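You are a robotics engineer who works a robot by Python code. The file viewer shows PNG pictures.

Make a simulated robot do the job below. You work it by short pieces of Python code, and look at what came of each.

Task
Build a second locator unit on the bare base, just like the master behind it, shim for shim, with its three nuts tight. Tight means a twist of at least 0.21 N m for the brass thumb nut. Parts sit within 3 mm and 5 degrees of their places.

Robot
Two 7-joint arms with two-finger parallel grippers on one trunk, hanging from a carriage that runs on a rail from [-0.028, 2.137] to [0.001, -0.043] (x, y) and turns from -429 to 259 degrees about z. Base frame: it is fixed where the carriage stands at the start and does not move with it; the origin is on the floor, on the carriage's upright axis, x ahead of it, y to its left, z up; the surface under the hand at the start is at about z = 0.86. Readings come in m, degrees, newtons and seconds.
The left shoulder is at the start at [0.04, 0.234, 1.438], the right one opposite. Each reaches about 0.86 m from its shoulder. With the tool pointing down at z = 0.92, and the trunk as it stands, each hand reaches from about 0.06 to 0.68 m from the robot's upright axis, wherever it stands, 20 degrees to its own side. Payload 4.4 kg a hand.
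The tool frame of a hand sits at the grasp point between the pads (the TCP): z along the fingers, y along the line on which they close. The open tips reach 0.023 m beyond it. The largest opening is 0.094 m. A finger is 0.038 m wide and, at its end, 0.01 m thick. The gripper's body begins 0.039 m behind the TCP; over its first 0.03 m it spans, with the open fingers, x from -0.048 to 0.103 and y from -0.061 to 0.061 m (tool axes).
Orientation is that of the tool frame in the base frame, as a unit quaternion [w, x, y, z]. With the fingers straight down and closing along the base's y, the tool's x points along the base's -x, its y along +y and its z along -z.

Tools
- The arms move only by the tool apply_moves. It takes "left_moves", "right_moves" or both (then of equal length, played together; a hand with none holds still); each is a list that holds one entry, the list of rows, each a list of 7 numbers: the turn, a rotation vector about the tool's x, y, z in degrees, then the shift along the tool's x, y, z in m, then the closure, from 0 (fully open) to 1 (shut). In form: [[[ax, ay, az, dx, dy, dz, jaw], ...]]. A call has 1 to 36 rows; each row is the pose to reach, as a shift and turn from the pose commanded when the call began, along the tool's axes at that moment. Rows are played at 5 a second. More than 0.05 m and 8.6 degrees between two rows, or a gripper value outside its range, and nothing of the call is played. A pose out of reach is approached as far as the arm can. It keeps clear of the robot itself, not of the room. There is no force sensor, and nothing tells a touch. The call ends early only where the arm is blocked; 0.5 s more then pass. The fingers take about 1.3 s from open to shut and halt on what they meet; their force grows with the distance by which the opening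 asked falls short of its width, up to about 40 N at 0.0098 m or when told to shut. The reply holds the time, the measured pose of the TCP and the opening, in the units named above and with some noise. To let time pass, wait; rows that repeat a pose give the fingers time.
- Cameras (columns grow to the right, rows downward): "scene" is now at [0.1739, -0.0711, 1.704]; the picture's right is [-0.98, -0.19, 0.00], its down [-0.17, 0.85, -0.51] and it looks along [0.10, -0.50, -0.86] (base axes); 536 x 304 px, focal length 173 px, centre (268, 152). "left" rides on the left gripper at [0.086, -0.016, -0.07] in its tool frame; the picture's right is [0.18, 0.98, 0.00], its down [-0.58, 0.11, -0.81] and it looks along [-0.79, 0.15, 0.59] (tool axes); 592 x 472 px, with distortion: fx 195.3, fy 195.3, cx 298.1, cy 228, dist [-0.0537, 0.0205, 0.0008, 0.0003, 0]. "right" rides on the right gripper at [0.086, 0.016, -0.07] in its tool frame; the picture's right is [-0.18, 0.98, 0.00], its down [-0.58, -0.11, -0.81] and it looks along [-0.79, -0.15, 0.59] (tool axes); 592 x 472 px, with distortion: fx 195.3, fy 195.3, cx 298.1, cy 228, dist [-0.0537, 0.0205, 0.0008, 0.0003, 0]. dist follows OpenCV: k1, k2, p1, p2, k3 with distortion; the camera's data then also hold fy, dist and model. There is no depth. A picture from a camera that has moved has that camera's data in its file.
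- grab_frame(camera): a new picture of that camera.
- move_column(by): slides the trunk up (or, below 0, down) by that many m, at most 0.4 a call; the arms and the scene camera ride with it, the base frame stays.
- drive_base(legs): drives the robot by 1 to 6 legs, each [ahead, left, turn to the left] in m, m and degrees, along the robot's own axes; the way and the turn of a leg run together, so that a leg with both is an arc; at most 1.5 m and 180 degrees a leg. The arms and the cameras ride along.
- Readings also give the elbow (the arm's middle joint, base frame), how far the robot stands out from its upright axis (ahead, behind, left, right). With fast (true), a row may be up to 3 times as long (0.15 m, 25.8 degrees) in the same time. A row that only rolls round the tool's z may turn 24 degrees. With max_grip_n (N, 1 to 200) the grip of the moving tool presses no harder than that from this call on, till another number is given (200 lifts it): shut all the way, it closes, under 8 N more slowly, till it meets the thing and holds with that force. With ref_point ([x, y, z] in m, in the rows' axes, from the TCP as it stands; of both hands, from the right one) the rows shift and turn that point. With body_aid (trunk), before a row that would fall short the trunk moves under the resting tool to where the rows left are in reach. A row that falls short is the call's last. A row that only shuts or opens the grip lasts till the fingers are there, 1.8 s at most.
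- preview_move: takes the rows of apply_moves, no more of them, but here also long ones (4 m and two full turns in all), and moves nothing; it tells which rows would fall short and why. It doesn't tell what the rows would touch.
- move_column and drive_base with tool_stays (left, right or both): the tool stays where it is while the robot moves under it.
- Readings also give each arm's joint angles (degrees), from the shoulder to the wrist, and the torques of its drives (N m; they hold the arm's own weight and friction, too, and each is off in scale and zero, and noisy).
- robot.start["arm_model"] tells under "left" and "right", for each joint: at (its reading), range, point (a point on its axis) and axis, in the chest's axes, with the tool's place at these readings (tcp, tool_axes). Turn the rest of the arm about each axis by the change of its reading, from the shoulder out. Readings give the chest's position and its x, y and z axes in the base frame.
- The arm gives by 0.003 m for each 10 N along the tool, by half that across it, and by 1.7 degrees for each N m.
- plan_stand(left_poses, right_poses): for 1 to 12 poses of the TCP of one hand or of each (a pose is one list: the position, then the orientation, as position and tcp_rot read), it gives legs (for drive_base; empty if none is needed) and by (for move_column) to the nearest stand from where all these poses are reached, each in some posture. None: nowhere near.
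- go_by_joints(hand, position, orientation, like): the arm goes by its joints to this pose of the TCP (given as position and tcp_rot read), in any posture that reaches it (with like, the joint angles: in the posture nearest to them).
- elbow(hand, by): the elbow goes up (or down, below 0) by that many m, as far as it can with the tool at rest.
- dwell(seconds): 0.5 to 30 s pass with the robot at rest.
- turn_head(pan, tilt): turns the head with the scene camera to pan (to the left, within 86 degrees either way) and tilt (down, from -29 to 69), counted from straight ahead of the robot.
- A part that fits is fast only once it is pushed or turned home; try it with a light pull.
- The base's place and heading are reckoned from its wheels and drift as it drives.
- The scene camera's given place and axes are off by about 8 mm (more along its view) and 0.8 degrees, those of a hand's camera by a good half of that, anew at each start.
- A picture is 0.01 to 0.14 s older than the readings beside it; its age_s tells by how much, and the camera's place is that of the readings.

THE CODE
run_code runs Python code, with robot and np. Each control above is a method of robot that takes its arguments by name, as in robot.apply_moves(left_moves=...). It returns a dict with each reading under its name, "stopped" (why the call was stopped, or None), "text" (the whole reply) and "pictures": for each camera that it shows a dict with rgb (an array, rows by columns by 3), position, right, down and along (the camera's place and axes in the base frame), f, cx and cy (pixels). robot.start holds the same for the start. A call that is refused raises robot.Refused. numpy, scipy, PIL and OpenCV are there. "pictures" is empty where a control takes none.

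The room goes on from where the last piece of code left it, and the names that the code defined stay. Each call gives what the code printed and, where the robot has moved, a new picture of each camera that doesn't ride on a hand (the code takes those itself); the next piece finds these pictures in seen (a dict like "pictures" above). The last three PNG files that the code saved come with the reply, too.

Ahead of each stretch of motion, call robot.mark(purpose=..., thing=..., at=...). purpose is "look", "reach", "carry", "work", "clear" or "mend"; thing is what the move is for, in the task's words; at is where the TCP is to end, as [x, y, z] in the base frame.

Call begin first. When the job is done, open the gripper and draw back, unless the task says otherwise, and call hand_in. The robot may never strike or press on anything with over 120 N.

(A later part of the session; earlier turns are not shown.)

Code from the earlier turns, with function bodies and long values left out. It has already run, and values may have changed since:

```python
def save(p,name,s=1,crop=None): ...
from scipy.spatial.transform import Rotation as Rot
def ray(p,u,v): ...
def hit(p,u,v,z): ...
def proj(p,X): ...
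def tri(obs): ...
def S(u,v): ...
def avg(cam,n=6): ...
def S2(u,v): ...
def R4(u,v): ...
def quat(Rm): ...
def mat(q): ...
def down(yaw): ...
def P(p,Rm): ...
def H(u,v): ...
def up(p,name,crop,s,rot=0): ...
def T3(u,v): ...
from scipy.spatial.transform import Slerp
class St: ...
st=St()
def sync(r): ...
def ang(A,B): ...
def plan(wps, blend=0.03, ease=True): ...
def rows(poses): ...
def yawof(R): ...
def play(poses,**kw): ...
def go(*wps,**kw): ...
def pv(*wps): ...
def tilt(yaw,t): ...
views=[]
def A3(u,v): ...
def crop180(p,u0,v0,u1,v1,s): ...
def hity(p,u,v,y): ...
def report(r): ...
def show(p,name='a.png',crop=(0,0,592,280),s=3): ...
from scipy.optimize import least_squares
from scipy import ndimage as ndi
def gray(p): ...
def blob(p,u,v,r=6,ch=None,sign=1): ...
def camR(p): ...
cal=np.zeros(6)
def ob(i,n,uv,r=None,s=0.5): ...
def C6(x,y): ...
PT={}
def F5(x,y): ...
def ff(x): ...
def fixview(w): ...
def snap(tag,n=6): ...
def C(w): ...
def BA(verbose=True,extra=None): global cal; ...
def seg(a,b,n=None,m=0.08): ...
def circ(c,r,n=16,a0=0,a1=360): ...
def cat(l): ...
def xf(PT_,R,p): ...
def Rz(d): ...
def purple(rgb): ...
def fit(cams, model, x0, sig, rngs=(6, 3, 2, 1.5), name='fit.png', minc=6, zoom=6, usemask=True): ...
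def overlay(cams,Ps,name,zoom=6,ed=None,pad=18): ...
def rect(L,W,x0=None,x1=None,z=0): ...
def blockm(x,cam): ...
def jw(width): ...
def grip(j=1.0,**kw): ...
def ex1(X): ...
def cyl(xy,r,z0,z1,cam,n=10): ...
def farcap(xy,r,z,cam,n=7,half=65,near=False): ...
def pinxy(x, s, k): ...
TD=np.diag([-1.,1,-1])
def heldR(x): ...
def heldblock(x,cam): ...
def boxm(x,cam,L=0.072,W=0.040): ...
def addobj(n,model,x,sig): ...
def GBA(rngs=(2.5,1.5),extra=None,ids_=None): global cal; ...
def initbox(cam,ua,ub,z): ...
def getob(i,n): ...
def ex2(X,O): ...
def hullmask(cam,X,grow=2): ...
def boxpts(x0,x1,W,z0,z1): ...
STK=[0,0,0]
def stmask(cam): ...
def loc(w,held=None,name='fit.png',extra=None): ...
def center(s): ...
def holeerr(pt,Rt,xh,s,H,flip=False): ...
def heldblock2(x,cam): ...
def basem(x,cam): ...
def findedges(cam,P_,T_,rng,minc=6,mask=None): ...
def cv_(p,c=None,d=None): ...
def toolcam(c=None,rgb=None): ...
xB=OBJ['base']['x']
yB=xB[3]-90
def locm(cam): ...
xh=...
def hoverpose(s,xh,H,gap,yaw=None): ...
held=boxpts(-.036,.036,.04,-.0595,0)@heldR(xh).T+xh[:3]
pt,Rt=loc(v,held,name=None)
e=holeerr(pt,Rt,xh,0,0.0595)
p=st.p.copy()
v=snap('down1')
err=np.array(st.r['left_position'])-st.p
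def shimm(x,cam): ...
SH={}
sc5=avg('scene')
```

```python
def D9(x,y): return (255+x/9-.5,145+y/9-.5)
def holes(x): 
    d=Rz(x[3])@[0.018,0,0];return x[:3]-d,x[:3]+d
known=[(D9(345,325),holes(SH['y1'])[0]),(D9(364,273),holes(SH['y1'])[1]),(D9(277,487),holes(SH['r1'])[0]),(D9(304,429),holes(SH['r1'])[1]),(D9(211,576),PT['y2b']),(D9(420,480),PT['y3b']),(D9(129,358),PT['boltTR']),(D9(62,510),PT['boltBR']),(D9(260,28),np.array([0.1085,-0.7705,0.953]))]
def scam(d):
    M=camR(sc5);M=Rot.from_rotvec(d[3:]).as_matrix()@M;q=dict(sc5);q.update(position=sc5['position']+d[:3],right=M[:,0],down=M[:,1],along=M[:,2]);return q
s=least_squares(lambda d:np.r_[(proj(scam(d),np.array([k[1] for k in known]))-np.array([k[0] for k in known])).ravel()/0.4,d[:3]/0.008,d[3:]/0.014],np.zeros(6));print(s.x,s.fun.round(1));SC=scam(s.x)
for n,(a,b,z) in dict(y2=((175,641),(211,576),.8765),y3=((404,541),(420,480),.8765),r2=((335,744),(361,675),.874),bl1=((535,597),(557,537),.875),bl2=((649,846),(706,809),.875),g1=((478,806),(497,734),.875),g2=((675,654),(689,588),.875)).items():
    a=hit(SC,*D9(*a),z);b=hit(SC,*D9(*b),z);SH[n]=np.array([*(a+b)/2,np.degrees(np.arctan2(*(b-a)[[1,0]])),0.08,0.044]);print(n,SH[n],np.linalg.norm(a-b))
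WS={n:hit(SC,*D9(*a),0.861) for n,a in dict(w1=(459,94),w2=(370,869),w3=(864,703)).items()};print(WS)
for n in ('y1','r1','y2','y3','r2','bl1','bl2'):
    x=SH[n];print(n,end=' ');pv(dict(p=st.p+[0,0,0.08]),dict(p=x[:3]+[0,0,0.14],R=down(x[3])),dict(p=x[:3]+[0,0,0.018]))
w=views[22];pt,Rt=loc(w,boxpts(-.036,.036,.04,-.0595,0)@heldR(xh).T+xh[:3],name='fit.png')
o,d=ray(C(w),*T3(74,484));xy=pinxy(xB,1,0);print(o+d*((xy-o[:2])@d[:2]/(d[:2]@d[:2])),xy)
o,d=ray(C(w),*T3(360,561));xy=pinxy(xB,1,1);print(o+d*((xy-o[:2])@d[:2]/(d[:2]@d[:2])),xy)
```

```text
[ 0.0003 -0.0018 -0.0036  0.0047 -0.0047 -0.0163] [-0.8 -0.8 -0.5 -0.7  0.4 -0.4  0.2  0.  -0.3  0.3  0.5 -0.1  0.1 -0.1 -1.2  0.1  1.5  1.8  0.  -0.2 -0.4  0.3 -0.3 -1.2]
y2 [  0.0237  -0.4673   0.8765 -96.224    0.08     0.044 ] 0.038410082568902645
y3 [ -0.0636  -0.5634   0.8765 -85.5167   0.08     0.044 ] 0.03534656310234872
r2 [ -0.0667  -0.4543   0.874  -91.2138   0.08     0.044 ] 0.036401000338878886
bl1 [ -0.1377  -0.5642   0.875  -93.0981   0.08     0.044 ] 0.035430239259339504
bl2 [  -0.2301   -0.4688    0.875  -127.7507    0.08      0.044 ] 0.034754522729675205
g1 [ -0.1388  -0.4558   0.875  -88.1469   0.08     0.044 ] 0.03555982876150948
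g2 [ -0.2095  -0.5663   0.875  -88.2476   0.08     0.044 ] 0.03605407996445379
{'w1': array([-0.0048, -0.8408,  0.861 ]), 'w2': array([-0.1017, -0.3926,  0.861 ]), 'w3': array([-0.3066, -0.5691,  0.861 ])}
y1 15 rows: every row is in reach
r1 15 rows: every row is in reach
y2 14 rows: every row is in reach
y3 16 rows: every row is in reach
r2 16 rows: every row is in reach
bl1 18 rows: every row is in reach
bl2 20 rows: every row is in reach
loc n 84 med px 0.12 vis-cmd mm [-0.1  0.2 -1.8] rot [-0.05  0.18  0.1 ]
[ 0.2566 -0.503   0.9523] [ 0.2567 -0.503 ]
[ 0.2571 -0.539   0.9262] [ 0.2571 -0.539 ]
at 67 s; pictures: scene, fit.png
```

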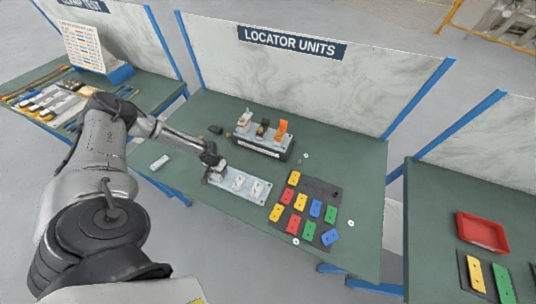

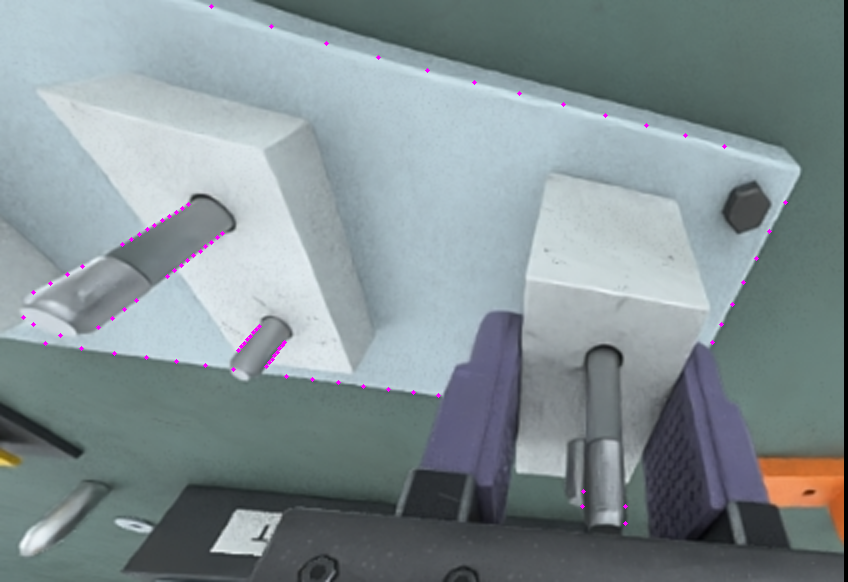

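```python
xB[16]=0.9262-xB[2];xB[15]=0.9523-xB[2]
TH=dict(y=0.004,r=0.0015,b=0.0025)
NAME=dict(y='yellow shim',r='red shim',b='blue shim')
def shimm4(x,cam): return shimm([*x,0.080,0.044],cam)
def shimside(T):
    def m(x,cam):
        # outline as seen from the near end: top face on three sides, lower edge on the near side
        L,W=0.08,0.044;r=rect(L,W)
        return xf(cat(r[:3]+[seg((-L/2,-W/2,-T),(-L/2,W/2,-T),12),circ((-0.018,0,0),0.0045,12,100,260),circ((0.018,0,0),0.0045,12,100,260)]),Rz(x[3]),np.array(x[:3]))
    return m
def heldshim(T):
    def m(x,cam):
        L,W=0.08,0.044;r=rect(L,W)
        return xf(cat(r[:3]+[seg((-L/2,-W/2,-T),(-L/2,W/2,-T),14),circ((-0.018,0,0),0.0045,14,95,265),circ((0.018,0,0),0.0045,14,95,265)]),heldR(x),np.array(x[:3]))
    return m
def safez(a,b):
    z=0.90
    for s in range(3):
        c=center(s)[0]
        if min(a[0],b[0])-0.05<c<max(a[0],b[0])+0.05: z=max(z,xB[2]+xB[13+2*s],TOP[s])
    return z+0.023+0.012
TOP=[0,0,0]
def reach_shim(n):
    x=SH[n];Rg=down(x[3]);g=x[:3]+[0.0007,0.0003,0.0185]
    robot.mark(purpose='reach',thing=NAME[n[0]],at=g.tolist())
    z=safez(st.p,g);p=st.p
    mid=np.array([0.085,p[1]+(g[1]-p[1])*(p[0]-0.085)/(p[0]-g[0])*0.6,1.003])
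    go(dict(p=[p[0],p[1],z+0.006],b=0.018,v=0.15),dict(p=mid,R=down((yawof(st.R)+x[3])/2),b=0.05),dict(p=g+[0,0,0.065],R=Rg,jaw=jw(0.057),b=0.035),dict(p=g+[0,0,0.02],v=0.08))
    v=snap('hover '+n);x2=fit([C(v)],shimside(TH[n[0]]),x[:4],[.005,.005,.002,4],rngs=(10,6,3,2,1.5))
    print('was',x[:4],'in tool',v['wR'].T@(x2[:3]-v['wp']),x2[3]-yawof(v['wR']));SH[n][:4]=x2;return v
v=reach_shim('y2')
```

```text
t 70.2 p [ 0.0229 -0.4662  0.9144] err mm [-1.5  0.8 -0.6] rot err [0.09 0.24 0.06] w 0.0577 stop None
  q [45.6, 43.6, -94.5, 101.3, 48.3, -64.5, 89.2] elb [0.3107, -0.4735, 1.2355] tq [13.55, 5.71, 4.14, 3.62, 0.14, -0.15, -0.01] cz 1.4408
  !! ["left joints allow a turn about the tool's z of: [290.0, -160.0]"]
view 23 hover y2 tool-cmd mm [-1.1 -0.1 -0.4] read-cmd [-1.5  0.8 -0.6]
fit [  0.0243  -0.4669   0.8772 -96.7096] n 52 med px 0.35 sd [0.0001 0.0002 0.0004 0.1707]
was [  0.0237  -0.4673   0.8765 -96.224 ] in tool [0.0003 0.0011 0.0373] -0.5415858281395174
at 70 s; pictures: scene, fit.png
```

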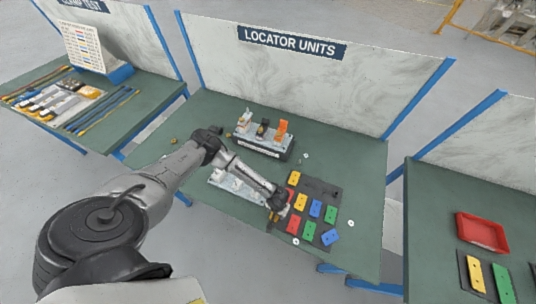

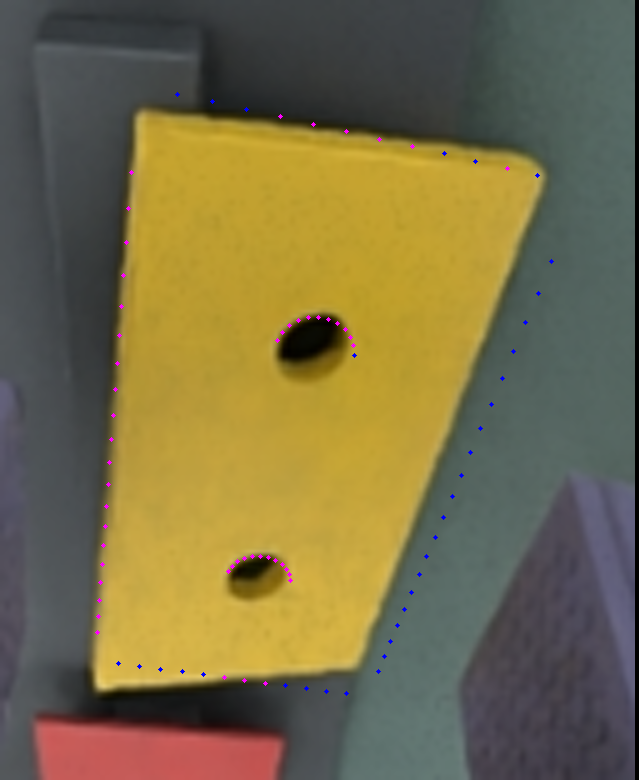

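```python
def R6(x): return Rot.from_euler('ZYX',[x[3],x[4],x[5]],degrees=True).as_matrix()
def pnp(cam,X,uv,x0,sig=None):
    s=least_squares(lambda x:(proj(cam,X@R6(x).T+x[:3])-uv).ravel(),x0,x_scale=[.001]*3+[1]*3);print('pnp',s.x,s.fun.round(1));return s.x
v=views[23];up(v,'a.png',(220,40,390,230),6)
lo=np.clip(proj(C(v),shimside(.004)(SH['y2'][:4],None)[0]).min(0)-18,0,999).astype(int);print(lo)
def Z(x,y): return (lo[0]+x/5-.5,lo[1]+y/5-.5)
X=np.array([[-.04,-.022,0],[-.04,.022,0],[.04,.022,0],[.04,-.022,0],[-.018,0,0],[.018,0,0]])
uv=np.array([Z(135,126),Z(546,178),Z(359,667),Z(95,691),Z(313,347),Z(258,577)])
x=pnp(C(v),X,uv,[0.024,-0.467,0.872,-96,0,-10])
def shim6(T):
    def m(x,cam):
        L,W=0.08,0.044;r=rect(L,W)
        return xf(cat(r[:3]+[seg((-L/2,-W/2,-T),(-L/2,W/2,-T),12),circ((-0.018,0,0),0.0045,12,100,260),circ((0.018,0,0),0.0045,12,100,260)]),R6(x),np.array(x[:3]))
    return m
x=fit([C(v)],shim6(0.004),x,[.003,.003,.003,3,3,3],rngs=(3,2,1.5))
print((X[:4]@R6(x).T+x[:3]))
```

```text
[241  78]
pnp [  0.0239  -0.4681   0.875  -96.5143  -1.5635 -14.8895] [ 0.5  0.3  0.2 -0.9 -0.   0.6  0.2 -0.6 -0.7  0.7 -0.3  0.1]
fit [  0.0237  -0.4674   0.8763 -96.7955  -1.0777 -16.2527] n 88 med px 0.14 sd [0.0001 0.0002 0.0003 0.1244 0.2488 0.3565]
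[[ 0.0075 -0.4251  0.8817]
 [ 0.0494 -0.4303  0.8694]
 [ 0.0399 -0.5097  0.8709]
 [-0.002  -0.5045  0.8832]]
at 70 s; pictures: a.png, fit.png
```

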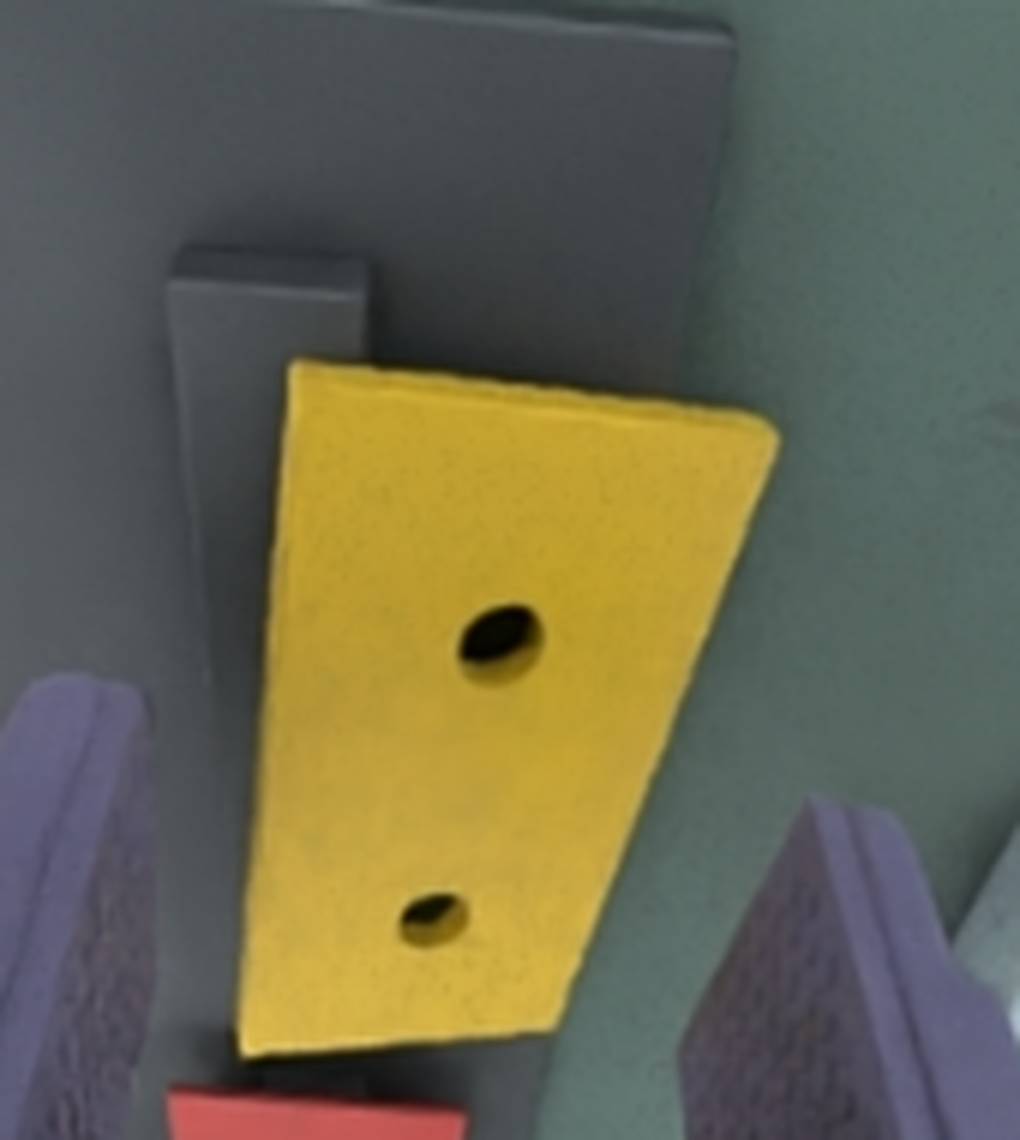

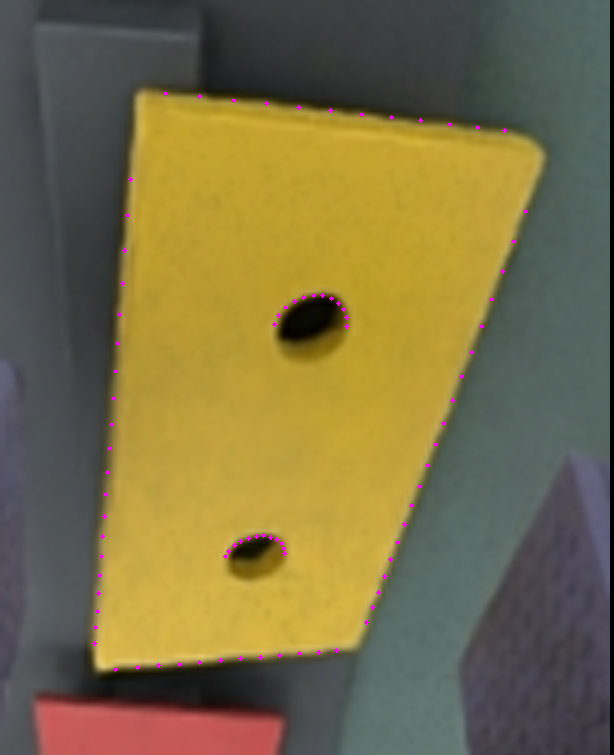

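```python
print('mat corner',hit(C(v),220+735/6,40+35/6,0.864),'rib',hit(C(v),220+168/6,40+283/6,0.873),hit(C(v),220+366/6,40+295/6,0.873))
xs=x.copy();xs[4]=-0.5
Rg=R6(xs)@TD;g=xs[:3]-Rg@[0,0,0.0172]+[0.0008,0,0]
robot.mark(purpose='reach',thing='yellow shim',at=g.tolist())
go(dict(p=g-Rg@[0,0,0.014],R=Rg,jaw=jw(0.054),b=0.005,v=0.06,w=25),dict(p=g,v=0.035))
v=snap('at y2')
def intool(v,x): 
    Rl=TD@v['wR'].T@R6(x);e=Rot.from_matrix(Rl).as_euler('zyx',degrees=True);return np.r_[v['wR'].T@(x[:3]-v['wp']),e]
x=fit([C(v)],shim6(0.004),xs,[.003,.003,.003,3,2,2],rngs=(8,5,3,2,1.5));print(intool(v,x))
```

```text
mat corner [ 0.0394 -0.4055  0.864 ] rib [-0.0025 -0.4222  0.873 ] [ 0.0129 -0.4219  0.873 ]
t 72.0 p [ 0.0278 -0.4679  0.8916] err mm [-1.5 -0.1 -1.2] rot err [-0.12 -0.31  0.33] w 0.054 stop None
  q [41.1, 48.0, -93.4, 99.5, 47.4, -43.6, 84.2] elb [0.3424, -0.4555, 1.2325] tq [11.86, 6.03, 3.6, 2.8, 0.15, 0.17, -0.07] cz 1.4388
  !! ["left joints allow a turn about the tool's z of: [310.0, -170.0]"]
view 24 at y2 tool-cmd mm [-1.6  0.4 -0.9] read-cmd [-1.5 -0.1 -1.2]
fit [  0.024   -0.469    0.8738 -97.0737  -2.3049 -16.961 ] n 88 med px 0.13 sd [0.0001 0.0001 0.0002 0.1066 0.1777 0.3623]
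[-0.0017  0.0017  0.0183 -0.9936 -1.4975 -0.9471]
at 72 s; pictures: scene, fit.png
```

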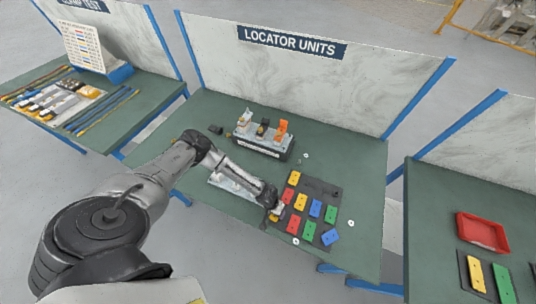

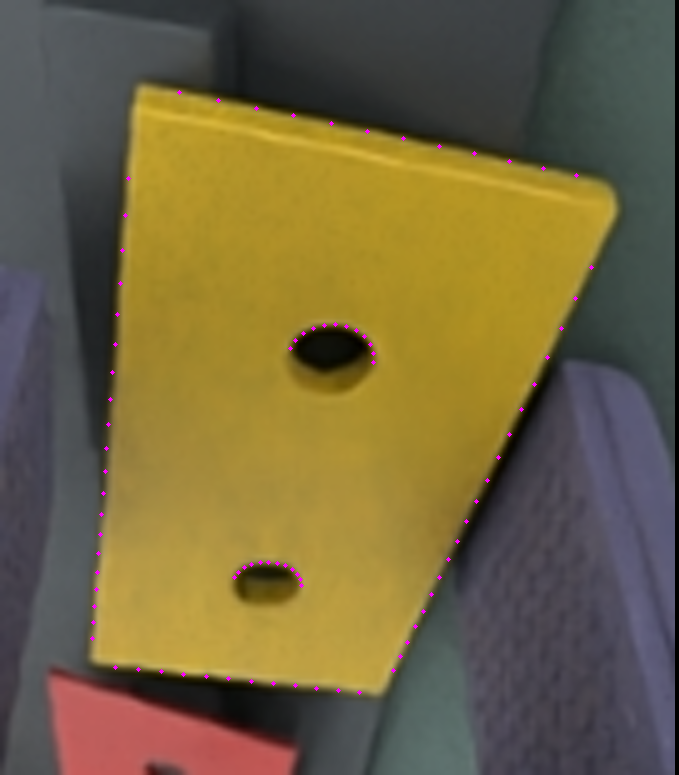

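```python
robot.mark(purpose='carry',thing='yellow shim',at=[0.362,-0.5196,0.96])
grip(1.0)
v=snap('grip y2')
def heldshim(x,cam):
    L,W,T=x[6:9];r=rect(L,W)
    return xf(cat(r[:3]+[seg((-L/2,-W/2,-T),(-L/2,W/2,-T),14),circ((-0.018,0,0),x[9],14,95,265),circ((0.018,0,0),x[9],14,95,265)]),heldR(x),np.array(x[:3]))
sS=[.003,.001,.002,1.5,2,2,.00003,.00003,.00003,.0003]
xh=fit([toolcam(rgb=v['rgb'])],heldshim,[-0.0015,0,0.018,0,-1,0,0.08,0.044,0.004,0.0045],sS,rngs=(6,3,2,1.5),name=None)
x_=fit([toolcam(rgb=v['rgb'])],heldshim,xh,[.003,.001,.002,1.5,2,2,.002,.00003,.002,.0003],rngs=(2,1.5))
up(v,'a.png',(230,90,390,240),7)
```

```text
t 73.4 p [ 0.0283 -0.4668  0.8914] err mm [-1.   1.  -1.4] rot err [ 0.04 -0.15  0.22] w 0.0432 stop None
  q [41.0, 48.1, -93.3, 99.4, 47.7, -43.3, 83.8] elb [0.3424, -0.4555, 1.2325] tq [12.75, 4.84, 4.05, 4.39, 0.31, 0.58, -0.11] cz 1.4387
  !! ["left joints allow a turn about the tool's z of: [310.0, -170.0]"]
view 25 grip y2 tool-cmd mm [-0.2  0.5 -0.9] read-cmd [-1.   1.  -1.4]
fit [-0.0025  0.0001  0.0187 -0.2135 -1.9431 -0.434   0.08    0.044   0.004   0.0043] n 93 med px 0.13 sd [0.0001 0.0001 0.0002 0.1278 0.2063 0.3574 0.     0.     0.     0.0001]
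fit [-0.0027  0.0001  0.0189 -0.2083 -1.9044 -0.4047  0.0801  0.044   0.0043  0.0044] n 92 med px 0.13 sd [0.0003 0.0001 0.0002 0.1374 0.3126 0.3629 0.0007 0.     0.0009 0.0001]
at 73 s; pictures: scene, fit.png, a.png
```

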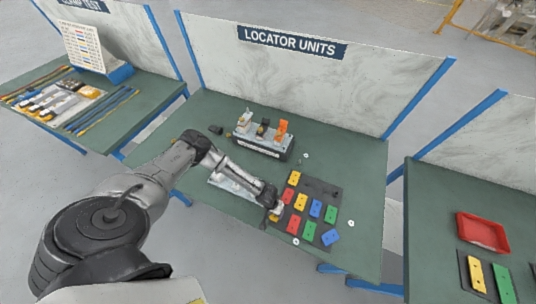

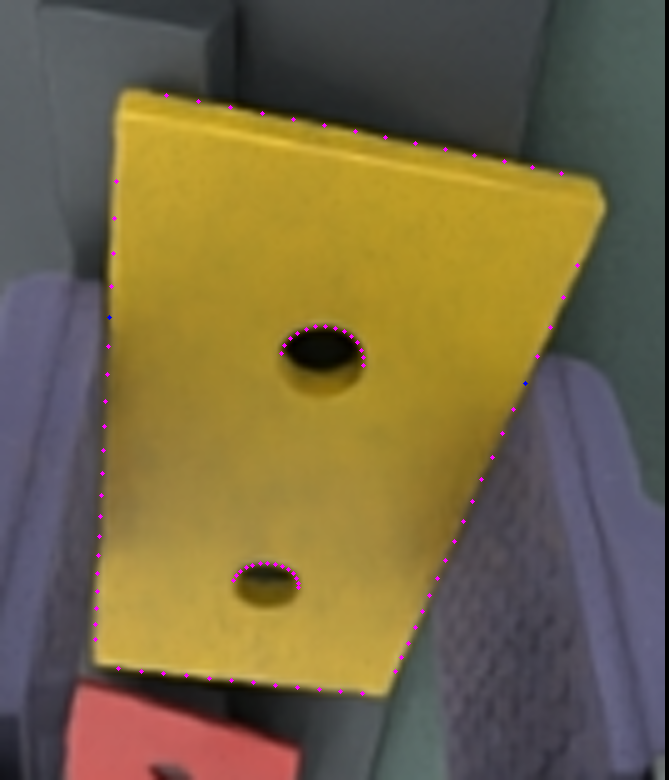

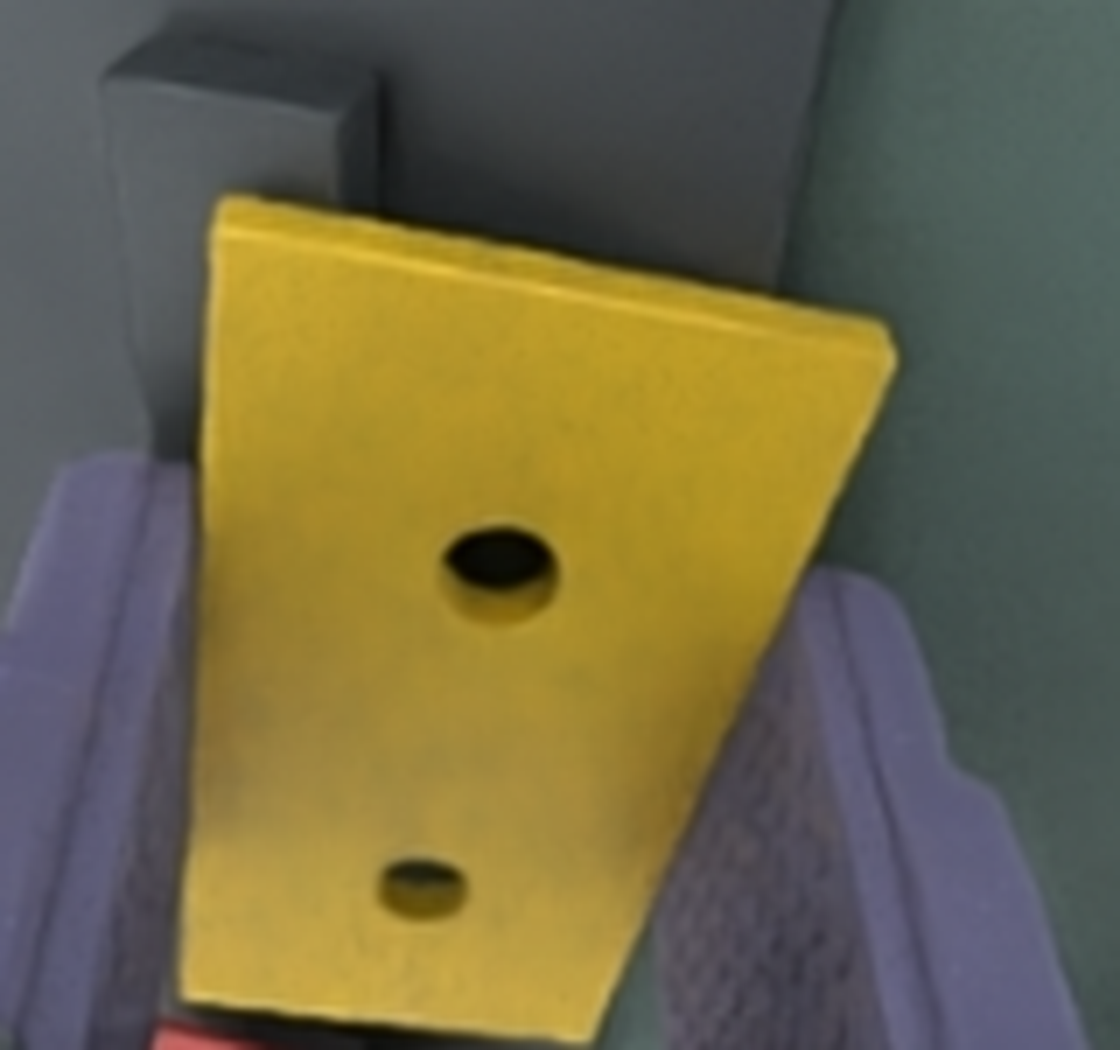

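```python
BIAS=np.array([0.0007,0.0002,0])
def partpose(s,xh,T,gap,level=True):
    Rg=Rz(yB)@heldR(xh).T
    stud=np.r_[pinxy(xB,s,0),xB[2]+xB[13+2*s]+gap]
    return stud-Rg@(xh[:3]+heldR(xh)@[-0.018,0,-T])+BIAS,Rg
def carry_shim(s,T):
    global xh,held,e,v
    tgt,Rg=partpose(s,xh,T,0.0045);p=st.p
    zc=max(tgt[2]+0.02,safez(p,tgt)+0.003)
    wp=[dict(p=p+[0,0,0.045],b=0.03,v=0.13),dict(p=[0.075,p[1]+(tgt[1]-p[1])*0.6,1.005],R=Slerp([0,1],Rot.from_matrix([st.R,Rg]))(0.7).as_matrix(),b=0.04),dict(p=[tgt[0],tgt[1],zc+0.004],R=Rg,b=0.010,v=0.19),dict(p=tgt,v=0.035)]
    go(*wp)
    return check(s,T)
def check(s,T,name='fit.png'):
    global xh,held,e,v
    v=snap('over st%d'%s)
    xh=fit([toolcam(rgb=v['rgb'])],heldshim,xh,[.001,.001,.001,1,1,1,.00003,.00003,.00003,.0003],rngs=(4,2,1.5),name='b.png' if name else None)
    held=boxpts(-.04,.04,.044,-T,0)@heldR(xh).T+xh[:3]
    pt,Rt=loc(v,held,name=name);e=holeerr(pt,Rt,xh,s,T);return e
xh=x_.copy();xh[6:9]=[0.08,0.044,0.0043]
e=carry_shim(0,0.0043)
```

```text
t 77.1 p [ 0.3629 -0.5153  1.0148] err mm [0.4 2.1 0. ] rot err [ 0.2  -0.09 -0.11] w 0.0432 stop None
  q [43.0, 90.1, -91.9, 108.1, 72.4, -45.9, 52.3] elb [0.5184, -0.3667, 1.4169] tq [7.93, 14.41, 4.02, -0.04, 0.14, -0.15, -0.01] cz 1.4411
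  !! ["left joints allow a turn about the tool's z of: [220.0, -120.0]"]
view 26 over st0 tool-cmd mm [-0.2  1.1 -0.3] read-cmd [0.4 2.1 0. ]
fit [-0.0027  0.0002  0.0189 -0.2639 -1.925  -0.576   0.08    0.044   0.0043  0.0042] n 90 med px 0.23 sd [0.0001 0.0001 0.0002 0.1421 0.2048 0.3692 0.     0.     0.     0.0001]
loc n 82 med px 0.41 vis-cmd mm [-2.5  0.8  0. ] rot [-0.4  -0.98 -0.43]
 hole over stud off mm [-1.15  0.94] gap to top mm 4.4
 hole over dowel off mm [-1.45  0.98] gap to top mm 33.7
at 77 s; pictures: scene, b.png, fit.png
```

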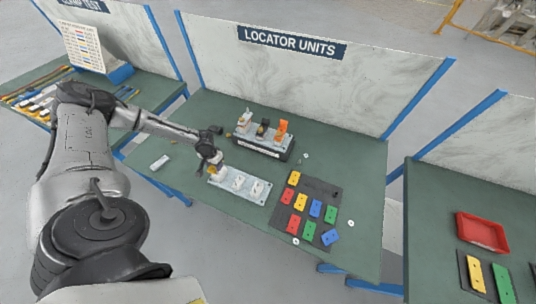

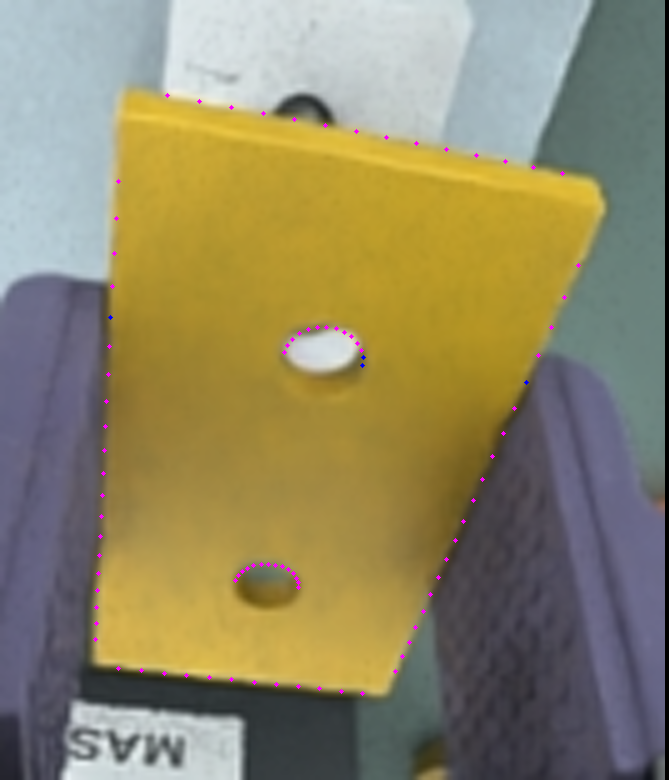

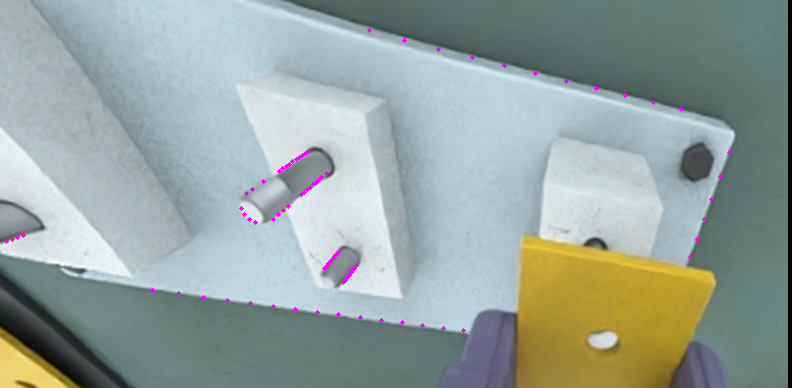

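```python
BH=[0.0595,0.0245,0.040]
BOFF=[np.zeros(3) for i in range(3)]
def blockedges(s,cam):
    c=center(s)+BOFF[s][:2];R=Rz(yB+BOFF[s][2]);L,W,H=0.072,0.040,BH[s];o=np.r_[c,xB[2]+H];cc=R.T@(cam['position']-o)
    cs=[(-L/2,-W/2),(L/2,-W/2),(L/2,W/2),(-L/2,W/2)];vis=[cc[1]<-W/2-.004,cc[0]>L/2+.004,cc[1]>W/2+.004,cc[0]<-L/2-.004]
    covered=STK[s]>BH[s]+1e-4;parts=[]
    for i in range(4):
        if not covered and not vis[i]: parts.append(seg((*cs[i],0),(*cs[(i+1)%4],0),8))
        if vis[i]: parts.append(seg((*cs[i],-H),(*cs[(i+1)%4],-H),6))
        if vis[i]!=vis[i-1]: parts.append(seg((*cs[i],-0.006),(*cs[i],-H),6,m=0.1))
    return xf(cat(parts),R,o)
def occluded(cam,P_):
    # rays against the stacks as boxes
    o=cam['position'];occ=np.zeros(len(P_),bool)
    for s in range(3):
        R=Rz(yB);c=np.r_[center(s),xB[2]];oo=R.T@(o-c);Q=(P_-c)@R;d=Q-oo
        boxes=[([-.0345,-.0185,0.001],[.0345,.0185,BH[s]-0.001])]
        if STK[s]>BH[s]+1e-4: boxes.append(([-.042,-.024,BH[s]-0.001],[.042,.024,STK[s]+0.001]))
        boxes+=EXTRA[s]
        for lo,hi in boxes:
            with np.errstate(all='ignore'):
                t1=(np.array(lo)-oo)/d;t2=(np.array(hi)-oo)/d
            tn=np.minimum(t1,t2).max(1);tf=np.maximum(t1,t2).min(1);occ|=(tn<tf)&(tn<0.995)&(tf>0)
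    return occ
EXTRA=[[],[],[]]
def loc(w,held=None,name='fit.png',extra=None,verbose=False):
    d=np.zeros(6);sig=np.r_[[0.001]*3,[np.radians(0.1)]*3]
    m=ndi.binary_dilation(ndi.binary_opening(purple(w['rgb']),iterations=2),iterations=3)
    if held is not None: m|=hullmask(toolcam(),held,2)
    z=np.zeros(12)
    for rng in (3.5,2.5,1.5):
        c=cv_(w,cal,d);P_,T_,low=locm(c);grp=np.where(low,-1,-2)
        for s in range(3):
            a,b=blockedges(s,c);P_=np.r_[P_,a];T_=np.r_[T_,b];grp=np.r_[grp,np.full(len(a),s)]
        if extra is not None: P_=np.r_[P_,extra[0]];T_=np.r_[T_,extra[1]];grp=np.r_[grp,np.full(len(extra[0]),-3)]
        def PP(z):
            Q=P_.copy()
            for s in range(3): Q[grp==s,:2]+=z[6+2*s:8+2*s]*0.0004
            return Q
        E,n,ok=findedges(c,PP(z),T_,rng,6,m);ok&=~occluded(c,P_)
        uv=proj(c,P_);rad=np.hypot(uv[:,0]-298,uv[:,1]-228);sg=0.5*(1+(rad/260)**4)*np.where(grp==-1,1.4,1)
        def f(z): return ((proj(cv_(w,cal,z[:6]*sig),PP(z))-E)*n).sum(1)[ok]/sg[ok]
        for it in range(5):
            r=f(z);J=np.stack([(f(z+np.eye(12)[j]*1e-3)-r)/1e-3 for j in range(12)],1);ww=1/(1+(r/1.2)**2)
            Hs=J.T@(J*ww[:,None])+np.eye(12);z=z-np.linalg.solve(Hs,J.T@(ww*r)+z)
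        d=z[:6]*sig
    w['D']=d;c=C(w);r=f(z)*sg[ok]
    Rt=camR(c)@camR(toolcam()).T;pt=c['position']-Rt@toolcam()['position'];w['vp'],w['vR']=pt,Rt
    print('loc n',ok.sum(),'med px',np.median(np.abs(r)).round(2),'vis-cmd mm',((pt-w['cp'])*1000).round(1),'rot',Rot.from_matrix(Rt@w['cR'].T).as_rotvec(degrees=True).round(2),'blk',(z[6:]*0.4).round(1))
    if verbose:
        for g in sorted(set(grp)): print(g,r[grp[ok]==g].round(1))
    if name: overlay([c],[PP(z)[ok]],name,3,pad=30)
    return pt,Rt
pt,Rt=loc(v,held,verbose=True);e=holeerr(pt,Rt,xh,0,0.0043)
```

```text
loc n 155 med px 0.14 vis-cmd mm [ 0.1  1.7 -0.2] rot [ 0.13 -0.17 -0.15] blk [-0.1  0.2 -0.6 -0.5 -0.3  0. ]
-2 [-0.2 -0.1 -0.1  0.   0.1  0.  -0.1  0.1  0.1  1.3  0.9  0.5  0.4  0.1  0.1  0.1  0.   0.1  0.3 -0.4 -0.4  0.1  0.1  0.1  0.  -0.1  0.8  0.6  0.6  0.1 -0.9
 -0.6 -0.5 -0.4 -0.2 -0.1  0.  -0.1  0.4  0.1  0.1  0.1  0.   0.   0.   0.   0.3  0.1  0.1  0.3]
-1 [ 0.   0.1 -0.2 -0.1 -0.1 -0.   0.1  0.1  0.2  0.1  0.4  0.2  0.2 -0.   0.1  0.1  0.1  0.1  0.4  0.2  0.4 -0.  -0.  -0.1  0.1 -0.  -0.  -0.1 -0.  -0.2  0.2
  0.1  0.1  0.2]
0 [ 0.1 -0.1  0.1  0.   0.   0.  -0.1 -0.4 -0.1 -0.3 -0.1 -0.  -0.1 -0.3  0.1  0.1 -0.  -0.1  0.1  0.2  0.5]
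1 [-0.6 -0.6 -0.3 -0.3 -0.1 -0.3  0.1 -0.3  0.6 -0.1 -0.  -0.  -0.1  0.1  0.1  0.6  0.5  1.   0.8  0.6 -0.9 -0.7 -0.5 -0.4 -0.2 -0.1 -0.2 -0.2  0.1  0.4  0.1
  0. ]
2 [-0.  -0.  -0.3  0.2  0.2  0.5  0.1  0.2  1.  -0.   0.6  0.5  0.7  1.   0.1 -0.  -0.4 -0.1]
 hole over stud off mm [1.   1.99] gap to top mm 4.3
 hole over dowel off mm [0.87 2.03] gap to top mm 33.3
at 77 s; pictures: fit.png
```

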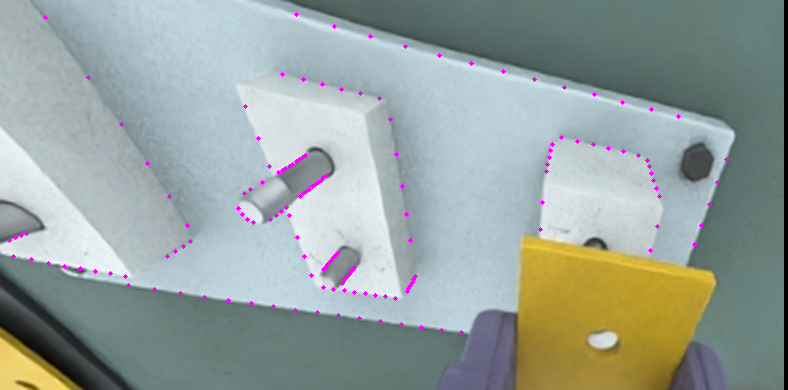

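```python
LOG=[]
def nudge(e,dz,k=0.7): 
    go(dict(p=st.p-np.r_[np.array(e)*k,dz],v=0.012))
e0=e.copy();nudge(e,0.002);e=check(0,0.0043,name=None);print('moved',(e-e0)*1000,'asked',-e0*700)
```

```text
t 78.1 p [ 0.3604 -0.5189  1.0124] err mm [-1.5 -0.1 -0.4] rot err [ 0.2  -0.09 -0.11] w 0.0432 stop None
  q [43.1, 89.5, -91.7, 107.5, 72.7, -46.1, 52.1] elb [0.5159, -0.3685, 1.4161] tq [8.42, 15.34, 4.12, -0.22, 0.28, -0.23, -0.09] cz 1.4411
  !! ["left joints allow a turn about the tool's z of: [220.0, -120.0]"]
view 27 over st0 tool-cmd mm [-1.3 -0.3 -0.1] read-cmd [-1.5 -0.1 -0.4]
fit [-0.0026  0.0002  0.0188 -0.2265 -1.9131 -0.5864  0.08    0.044   0.0043  0.0043] n 90 med px 0.18 sd [0.0002 0.0001 0.0002 0.1403 0.2144 0.3629 0.     0.     0.     0.0001]
loc n 151 med px 0.15 vis-cmd mm [-0.9  0.1 -0.3] rot [ 0.14 -0.13 -0.18] blk [ 0.   0.3 -0.6 -0.5 -0.2  0.1]
 hole over stud off mm [-0.68 -1.  ] gap to top mm 2.3
 hole over dowel off mm [-0.79 -0.97] gap to top mm 31.3
moved [-1.6719 -2.9982] asked [-0.6555 -1.4089]
at 78 s; pictures: scene
```

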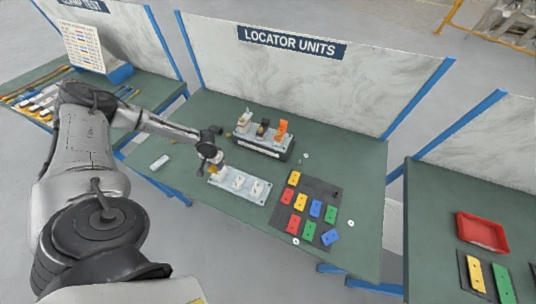

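```python
def engage(corr,dz=0.009):
    p=st.p+np.r_[corr,0]
    go(dict(p=p+[0,0,-0.002],v=0.012,b=0.001),dict(p=p+[0,0,-dz],v=0.018))
engage([0.0003,0.0008]);xh0=xh.copy();e=check(0,0.0043)
```

```text
t 79.5 p [ 0.361  -0.5181  1.0033] err mm [-1.2 -0.1 -0.5] rot err [ 0.2  -0.09 -0.11] w 0.0432 stop None
  q [42.3, 88.4, -92.2, 106.3, 72.0, -44.9, 52.5] elb [0.5141, -0.3719, 1.409] tq [8.01, 14.71, 3.81, -0.04, 0.17, -0.14, -0.06] cz 1.4411
  !! ["left joints allow a turn about the tool's z of: [220.0, -120.0]"]
view 28 over st0 tool-cmd mm [-1.4 -0.6 -0.3] read-cmd [-1.2 -0.1 -0.5]
fit [-0.0027  0.0002  0.0189 -0.215  -2.005  -0.5307  0.08    0.044   0.0043  0.0044] n 91 med px 0.15 sd [0.0002 0.0001 0.0002 0.1375 0.2134 0.3528 0.     0.     0.     0.0001]
loc n 147 med px 0.15 vis-cmd mm [-1.   0.1 -1.5] rot [ 0.15 -0.2  -0.14] blk [-0.   0.3 -0.7 -0.5 -0.3  0. ]
 hole over stud off mm [-0.47 -0.21] gap to top mm -8.0
 hole over dowel off mm [-0.56 -0.17] gap to top mm 21.0
at 80 s; pictures: scene, b.png, fit.png
```

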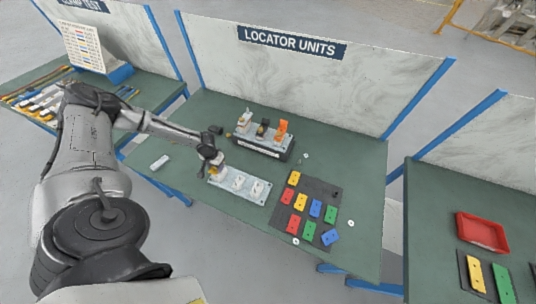

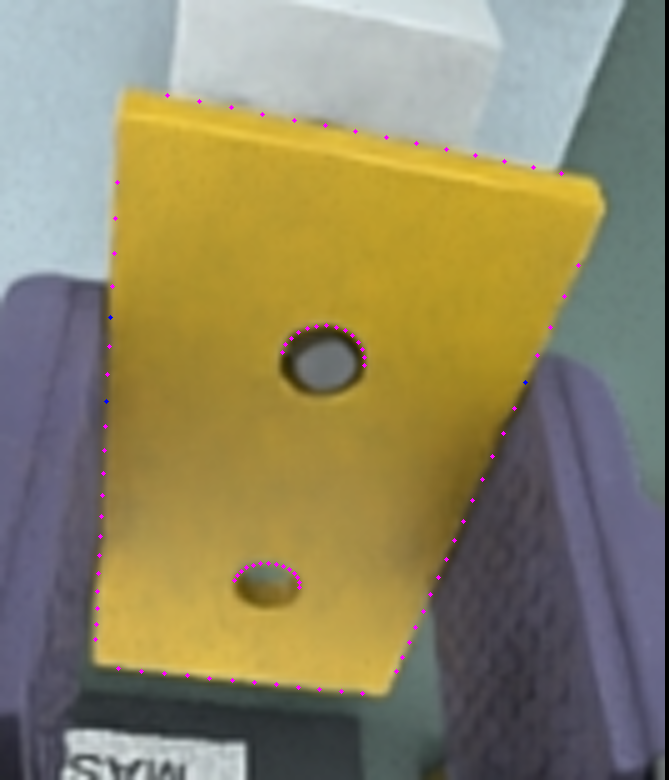

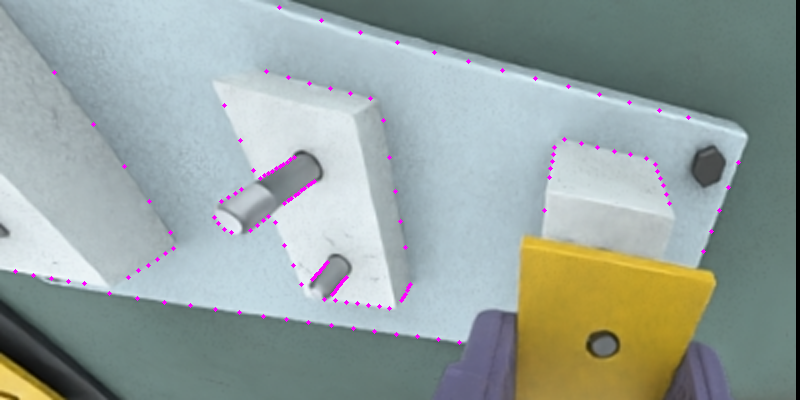

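```python
xB[13]=0.9845-xB[2];xB[17]=0.9655-xB[2]
def seat_shim(s,T,n,extra=0.001):
    tipz=0.023-(xh[2]+T)            # how far the tips reach under the shim
    zt=xB[2]+STK[s]+T+xh[2]+extra+(max(0,tipz) if STK[s]>BH[s]+1e-4 else 0)
    p=st.p.copy();zd=xB[2]+xB[14+2*s]+T+xh[2]
    go(dict(p=[p[0],p[1],zd+0.003],v=0.05),dict(p=[p[0],p[1],zd-0.004],v=0.025),dict(p=[p[0],p[1],zt],v=0.04))
    v=snap('seated '+n);up(v,'c.png',(200,80,400,270),4)
    x=fit([toolcam(rgb=v['rgb'])],heldshim,xh,[.001,.001,.001,1,1,1,.00003,.00003,.00003,.0003],rngs=(4,2,1.5),name=None)
    err=v['wp']-st.p
    assert abs(err[2])<0.0025 and abs(x[4]-xh[4])<1.5 and abs(x[2]-xh[2])<0.0015,'check'
    robot.mark(purpose='clear',thing=NAME[n[0]],at=st.p.tolist())
    grip(jw(0.057));STK[s]+=T
def reach_shim(n):
    x=SH[n];Rg=down(x[3]);g=x[:3]+[0.0007,0.0003,0.0185]
    robot.mark(purpose='reach',thing=NAME[n[0]],at=g.tolist())
    z=safez(st.p,g);p=st.p
    mid=np.array([0.085,p[1]+(g[1]-p[1])*(p[0]-0.085)/(p[0]-g[0])*0.6,1.003])
    go(dict(p=[p[0],p[1],z+0.006],b=0.018,v=0.15),dict(p=mid,R=down((yawof(st.R)+x[3])/2),b=0.05),dict(p=g+[0,0,0.065],R=Rg,jaw=jw(0.057),b=0.035),dict(p=g+[0,0,0.02],v=0.08))
    v=snap('hover '+n);x2=fit([C(v)],shim6(TH[n[0]]),[*x[:4],0,0],[.005,.005,.002,4,1.5,3],rngs=(10,6,3,2,1.5))
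    print('was',x[:4],'in tool',intool(v,x2));return v,x2
TH['y']=0.0043
seat_shim(0,0.0043,'y2')
v,xs=reach_shim('r1')
```

```text
t 81.3 p [ 0.3605 -0.5179  0.9632] err mm [-1.7  0.1  2.2] rot err [-0.13  0.07 -0.11] w 0.0432 stop None
  q [39.4, 83.7, -93.5, 100.8, 70.3, -40.5, 53.4] elb [0.5008, -0.385, 1.3828] tq [7.52, 13.36, 2.87, -1.17, 0.08, -0.11, 0.03] cz 1.4413
  !! ["left joints allow a turn about the tool's z of: [220.0, -120.0]"]
view 29 seated y2 tool-cmd mm [-1.6 -0.1  1.9] read-cmd [-1.7  0.1  2.2]
fit [-0.0027  0.0001  0.0189 -0.1835 -1.8719 -0.3676  0.08    0.044   0.0043  0.0046] n 84 med px 0.23 sd [0.0001 0.0001 0.0002 0.1305 0.2313 0.4058 0.     0.     0.     0.0001]
t 82.3 p [ 0.3613 -0.5155  0.96  ] err mm [-0.9  2.5 -1. ] rot err [-0.13  0.07 -0.11] w 0.0573 stop None
  q [39.2, 83.7, -93.6, 100.7, 70.2, -40.1, 53.5] elb [0.5029, -0.3848, 1.3862] tq [8.18, 15.91, 3.26, -0.07, 0.19, -0.09, -0.04] cz 1.4411
  !! ["left joints allow a turn about the tool's z of: [220.0, -120.0]"]
t 85.9 p [ 0.0063 -0.5685  0.9124] err mm [-0.6 -3.6 -0.3] rot err [ 0.01  0.32 -0.02] w 0.0573 stop None
  q [51.1, 39.3, -92.3, 83.8, 60.2, -61.1, 76.7] elb [0.2777, -0.4916, 1.2442] tq [15.64, 5.1, 4.62, 2.3, 0.18, -0.1, -0.02] cz 1.4402
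  !! ["left joints allow a turn about the tool's z of: [260.0, -160.0]"]
view 30 hover r1 tool-cmd mm [-0.8 -3.2  0.1] read-cmd [-0.6 -3.6 -0.3]
fit [  0.0061  -0.5664   0.8742 -92.7228  -0.1018  -0.2713] n 88 med px 0.13 sd [0.0001 0.0001 0.0002 0.1101 0.1973 0.4421]
was [  0.0062  -0.5652   0.8742 -92.731 ] in tool [ 0.0017  0.0001  0.0385 -0.0127 -0.1089  0.0123]
at 86 s; pictures: scene, c.png, fit.png
```

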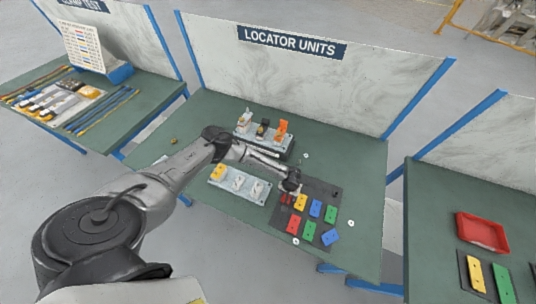

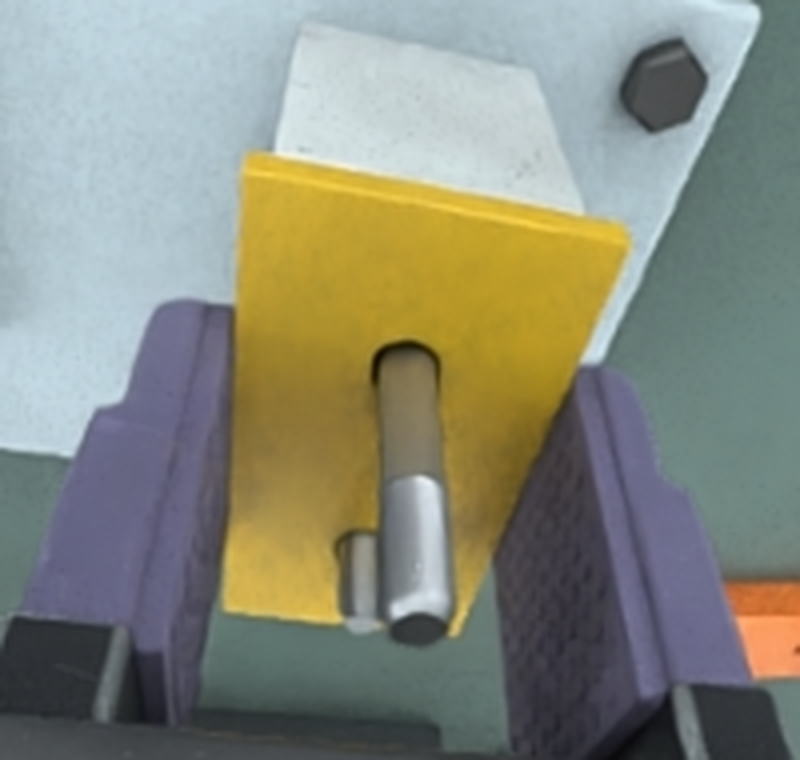

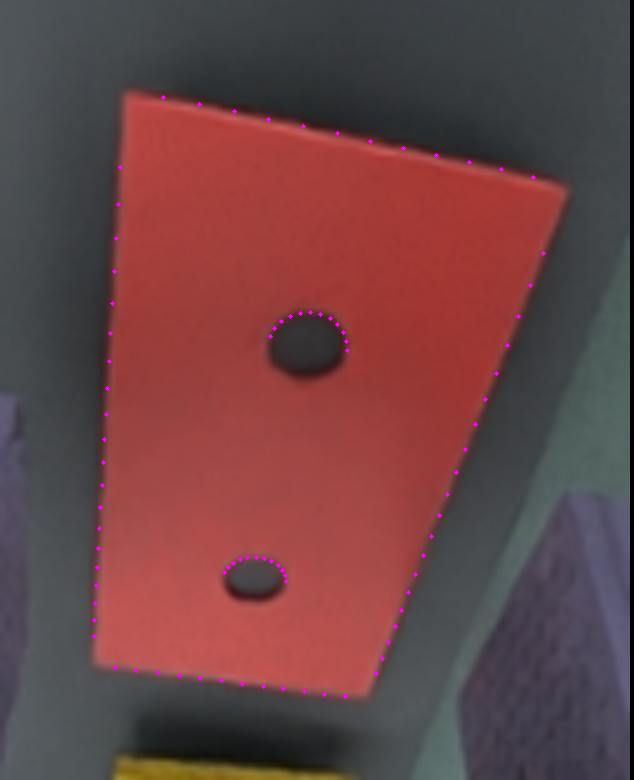

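```python
def pick_shim(n,xs,s,depth=0.0192,level=True):
    global xh,v
    T=TH[n[0]];xs=xs.copy()
    if level: xs[4:6]=0
    Rg=R6(xs)@TD;g=xs[:3]-Rg@[0,0,depth]+[0.0006,0,0.0003]
    go(dict(p=g,R=Rg,v=0.04))
    robot.mark(purpose='carry',thing=NAME[n[0]],at=[*center(s).tolist(),float(xB[2]+STK[s]+0.024)])
    grip(1.0)
    v=snap('grip '+n)
    xh=fit([toolcam(rgb=v['rgb'])],heldshim,[0,0,depth,0,0,0,0.08,0.044,T,0.0045],sS,rngs=(8,5,3,2,1.5),name='c.png')
    assert 0.038<st.r['left_gripper_width']<0.046 and abs(xh[5])<4 and abs(xh[4])<4,'grip?'
BIAS=np.array([0.0006,0.0,0])
pick_shim('r1',xs,0)
e=carry_shim(0,TH['r'])
```

```text
t 87.1 p [ 0.0049 -0.5678  0.8932] err mm [-1.8 -1.4 -0.5] rot err [ 0.01  0.32 -0.03] w 0.0573 stop None
  q [49.6, 37.6, -92.3, 80.1, 59.9, -59.2, 75.4] elb [0.2637, -0.4857, 1.2347] tq [15.84, 4.93, 4.45, 2.14, 0.15, -0.14, -0.02] cz 1.4402
  !! ["left joints allow a turn about the tool's z of: [260.0, -160.0]"]
t 88.3 p [ 0.005  -0.5678  0.8933] err mm [-1.7 -1.4 -0.4] rot err [ 0.01  0.32 -0.03] w 0.0429 stop None
  q [49.6, 37.6, -92.3, 80.2, 59.9, -59.2, 75.4] elb [0.2637, -0.4857, 1.2347] tq [15.88, 4.88, 4.18, 1.94, 0.21, -0.1, -0.04] cz 1.4402
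  !! ["left joints allow a turn about the tool's z of: [260.0, -160.0]"]
view 31 grip r1 tool-cmd mm [-1.5 -1.3 -0.4] read-cmd [-1.7 -1.4 -0.4]
fit [ 0.0021  0.      0.0194 -0.0238  0.0073 -0.0666  0.08    0.044   0.0015  0.0045] n 74 med px 0.13 sd [0.0001 0.0001 0.0002 0.1256 0.1748 0.3783 0.     0.     0.     0.0001]
t 92.0 p [ 0.363  -0.5218  1.0093] err mm [ 0.3 -0.1 -0.6] rot err [0.09 0.31 0.07] w 0.0429 stop None
  q [42.8, 89.5, -92.2, 107.3, 70.5, -43.6, 53.6] elb [0.5161, -0.3679, 1.4161] tq [7.93, 14.73, 3.91, 0.03, 0.16, -0.03, 0.0] cz 1.4415
  !! ["left joints allow a turn about the tool's z of: [220.0, -110.0]"]
view 32 over st0 tool-cmd mm [-0.8 -0.2 -0.2] read-cmd [ 0.3 -0.1 -0.6]
fit [ 0.002  -0.      0.0196 -0.2077 -0.4814 -0.0566  0.08    0.044   0.0015  0.0044] n 72 med px 0.12 sd [0.0001 0.0001 0.0002 0.1482 0.1732 0.3772 0.     0.     0.     0.0001]
loc n 135 med px 0.13 vis-cmd mm [-1.4  0.  -1. ] rot [ 0.01  0.2  -0.01] blk [ 0.   0.3 -0.5 -0.4 -0.3  0.2]
 hole over stud off mm [-0.8  -0.06] gap to top mm 3.2
 hole over dowel off mm [-0.92 -0.02] gap to top mm 30.1
at 92 s; pictures: scene, c.png, b.png, fit.png
```

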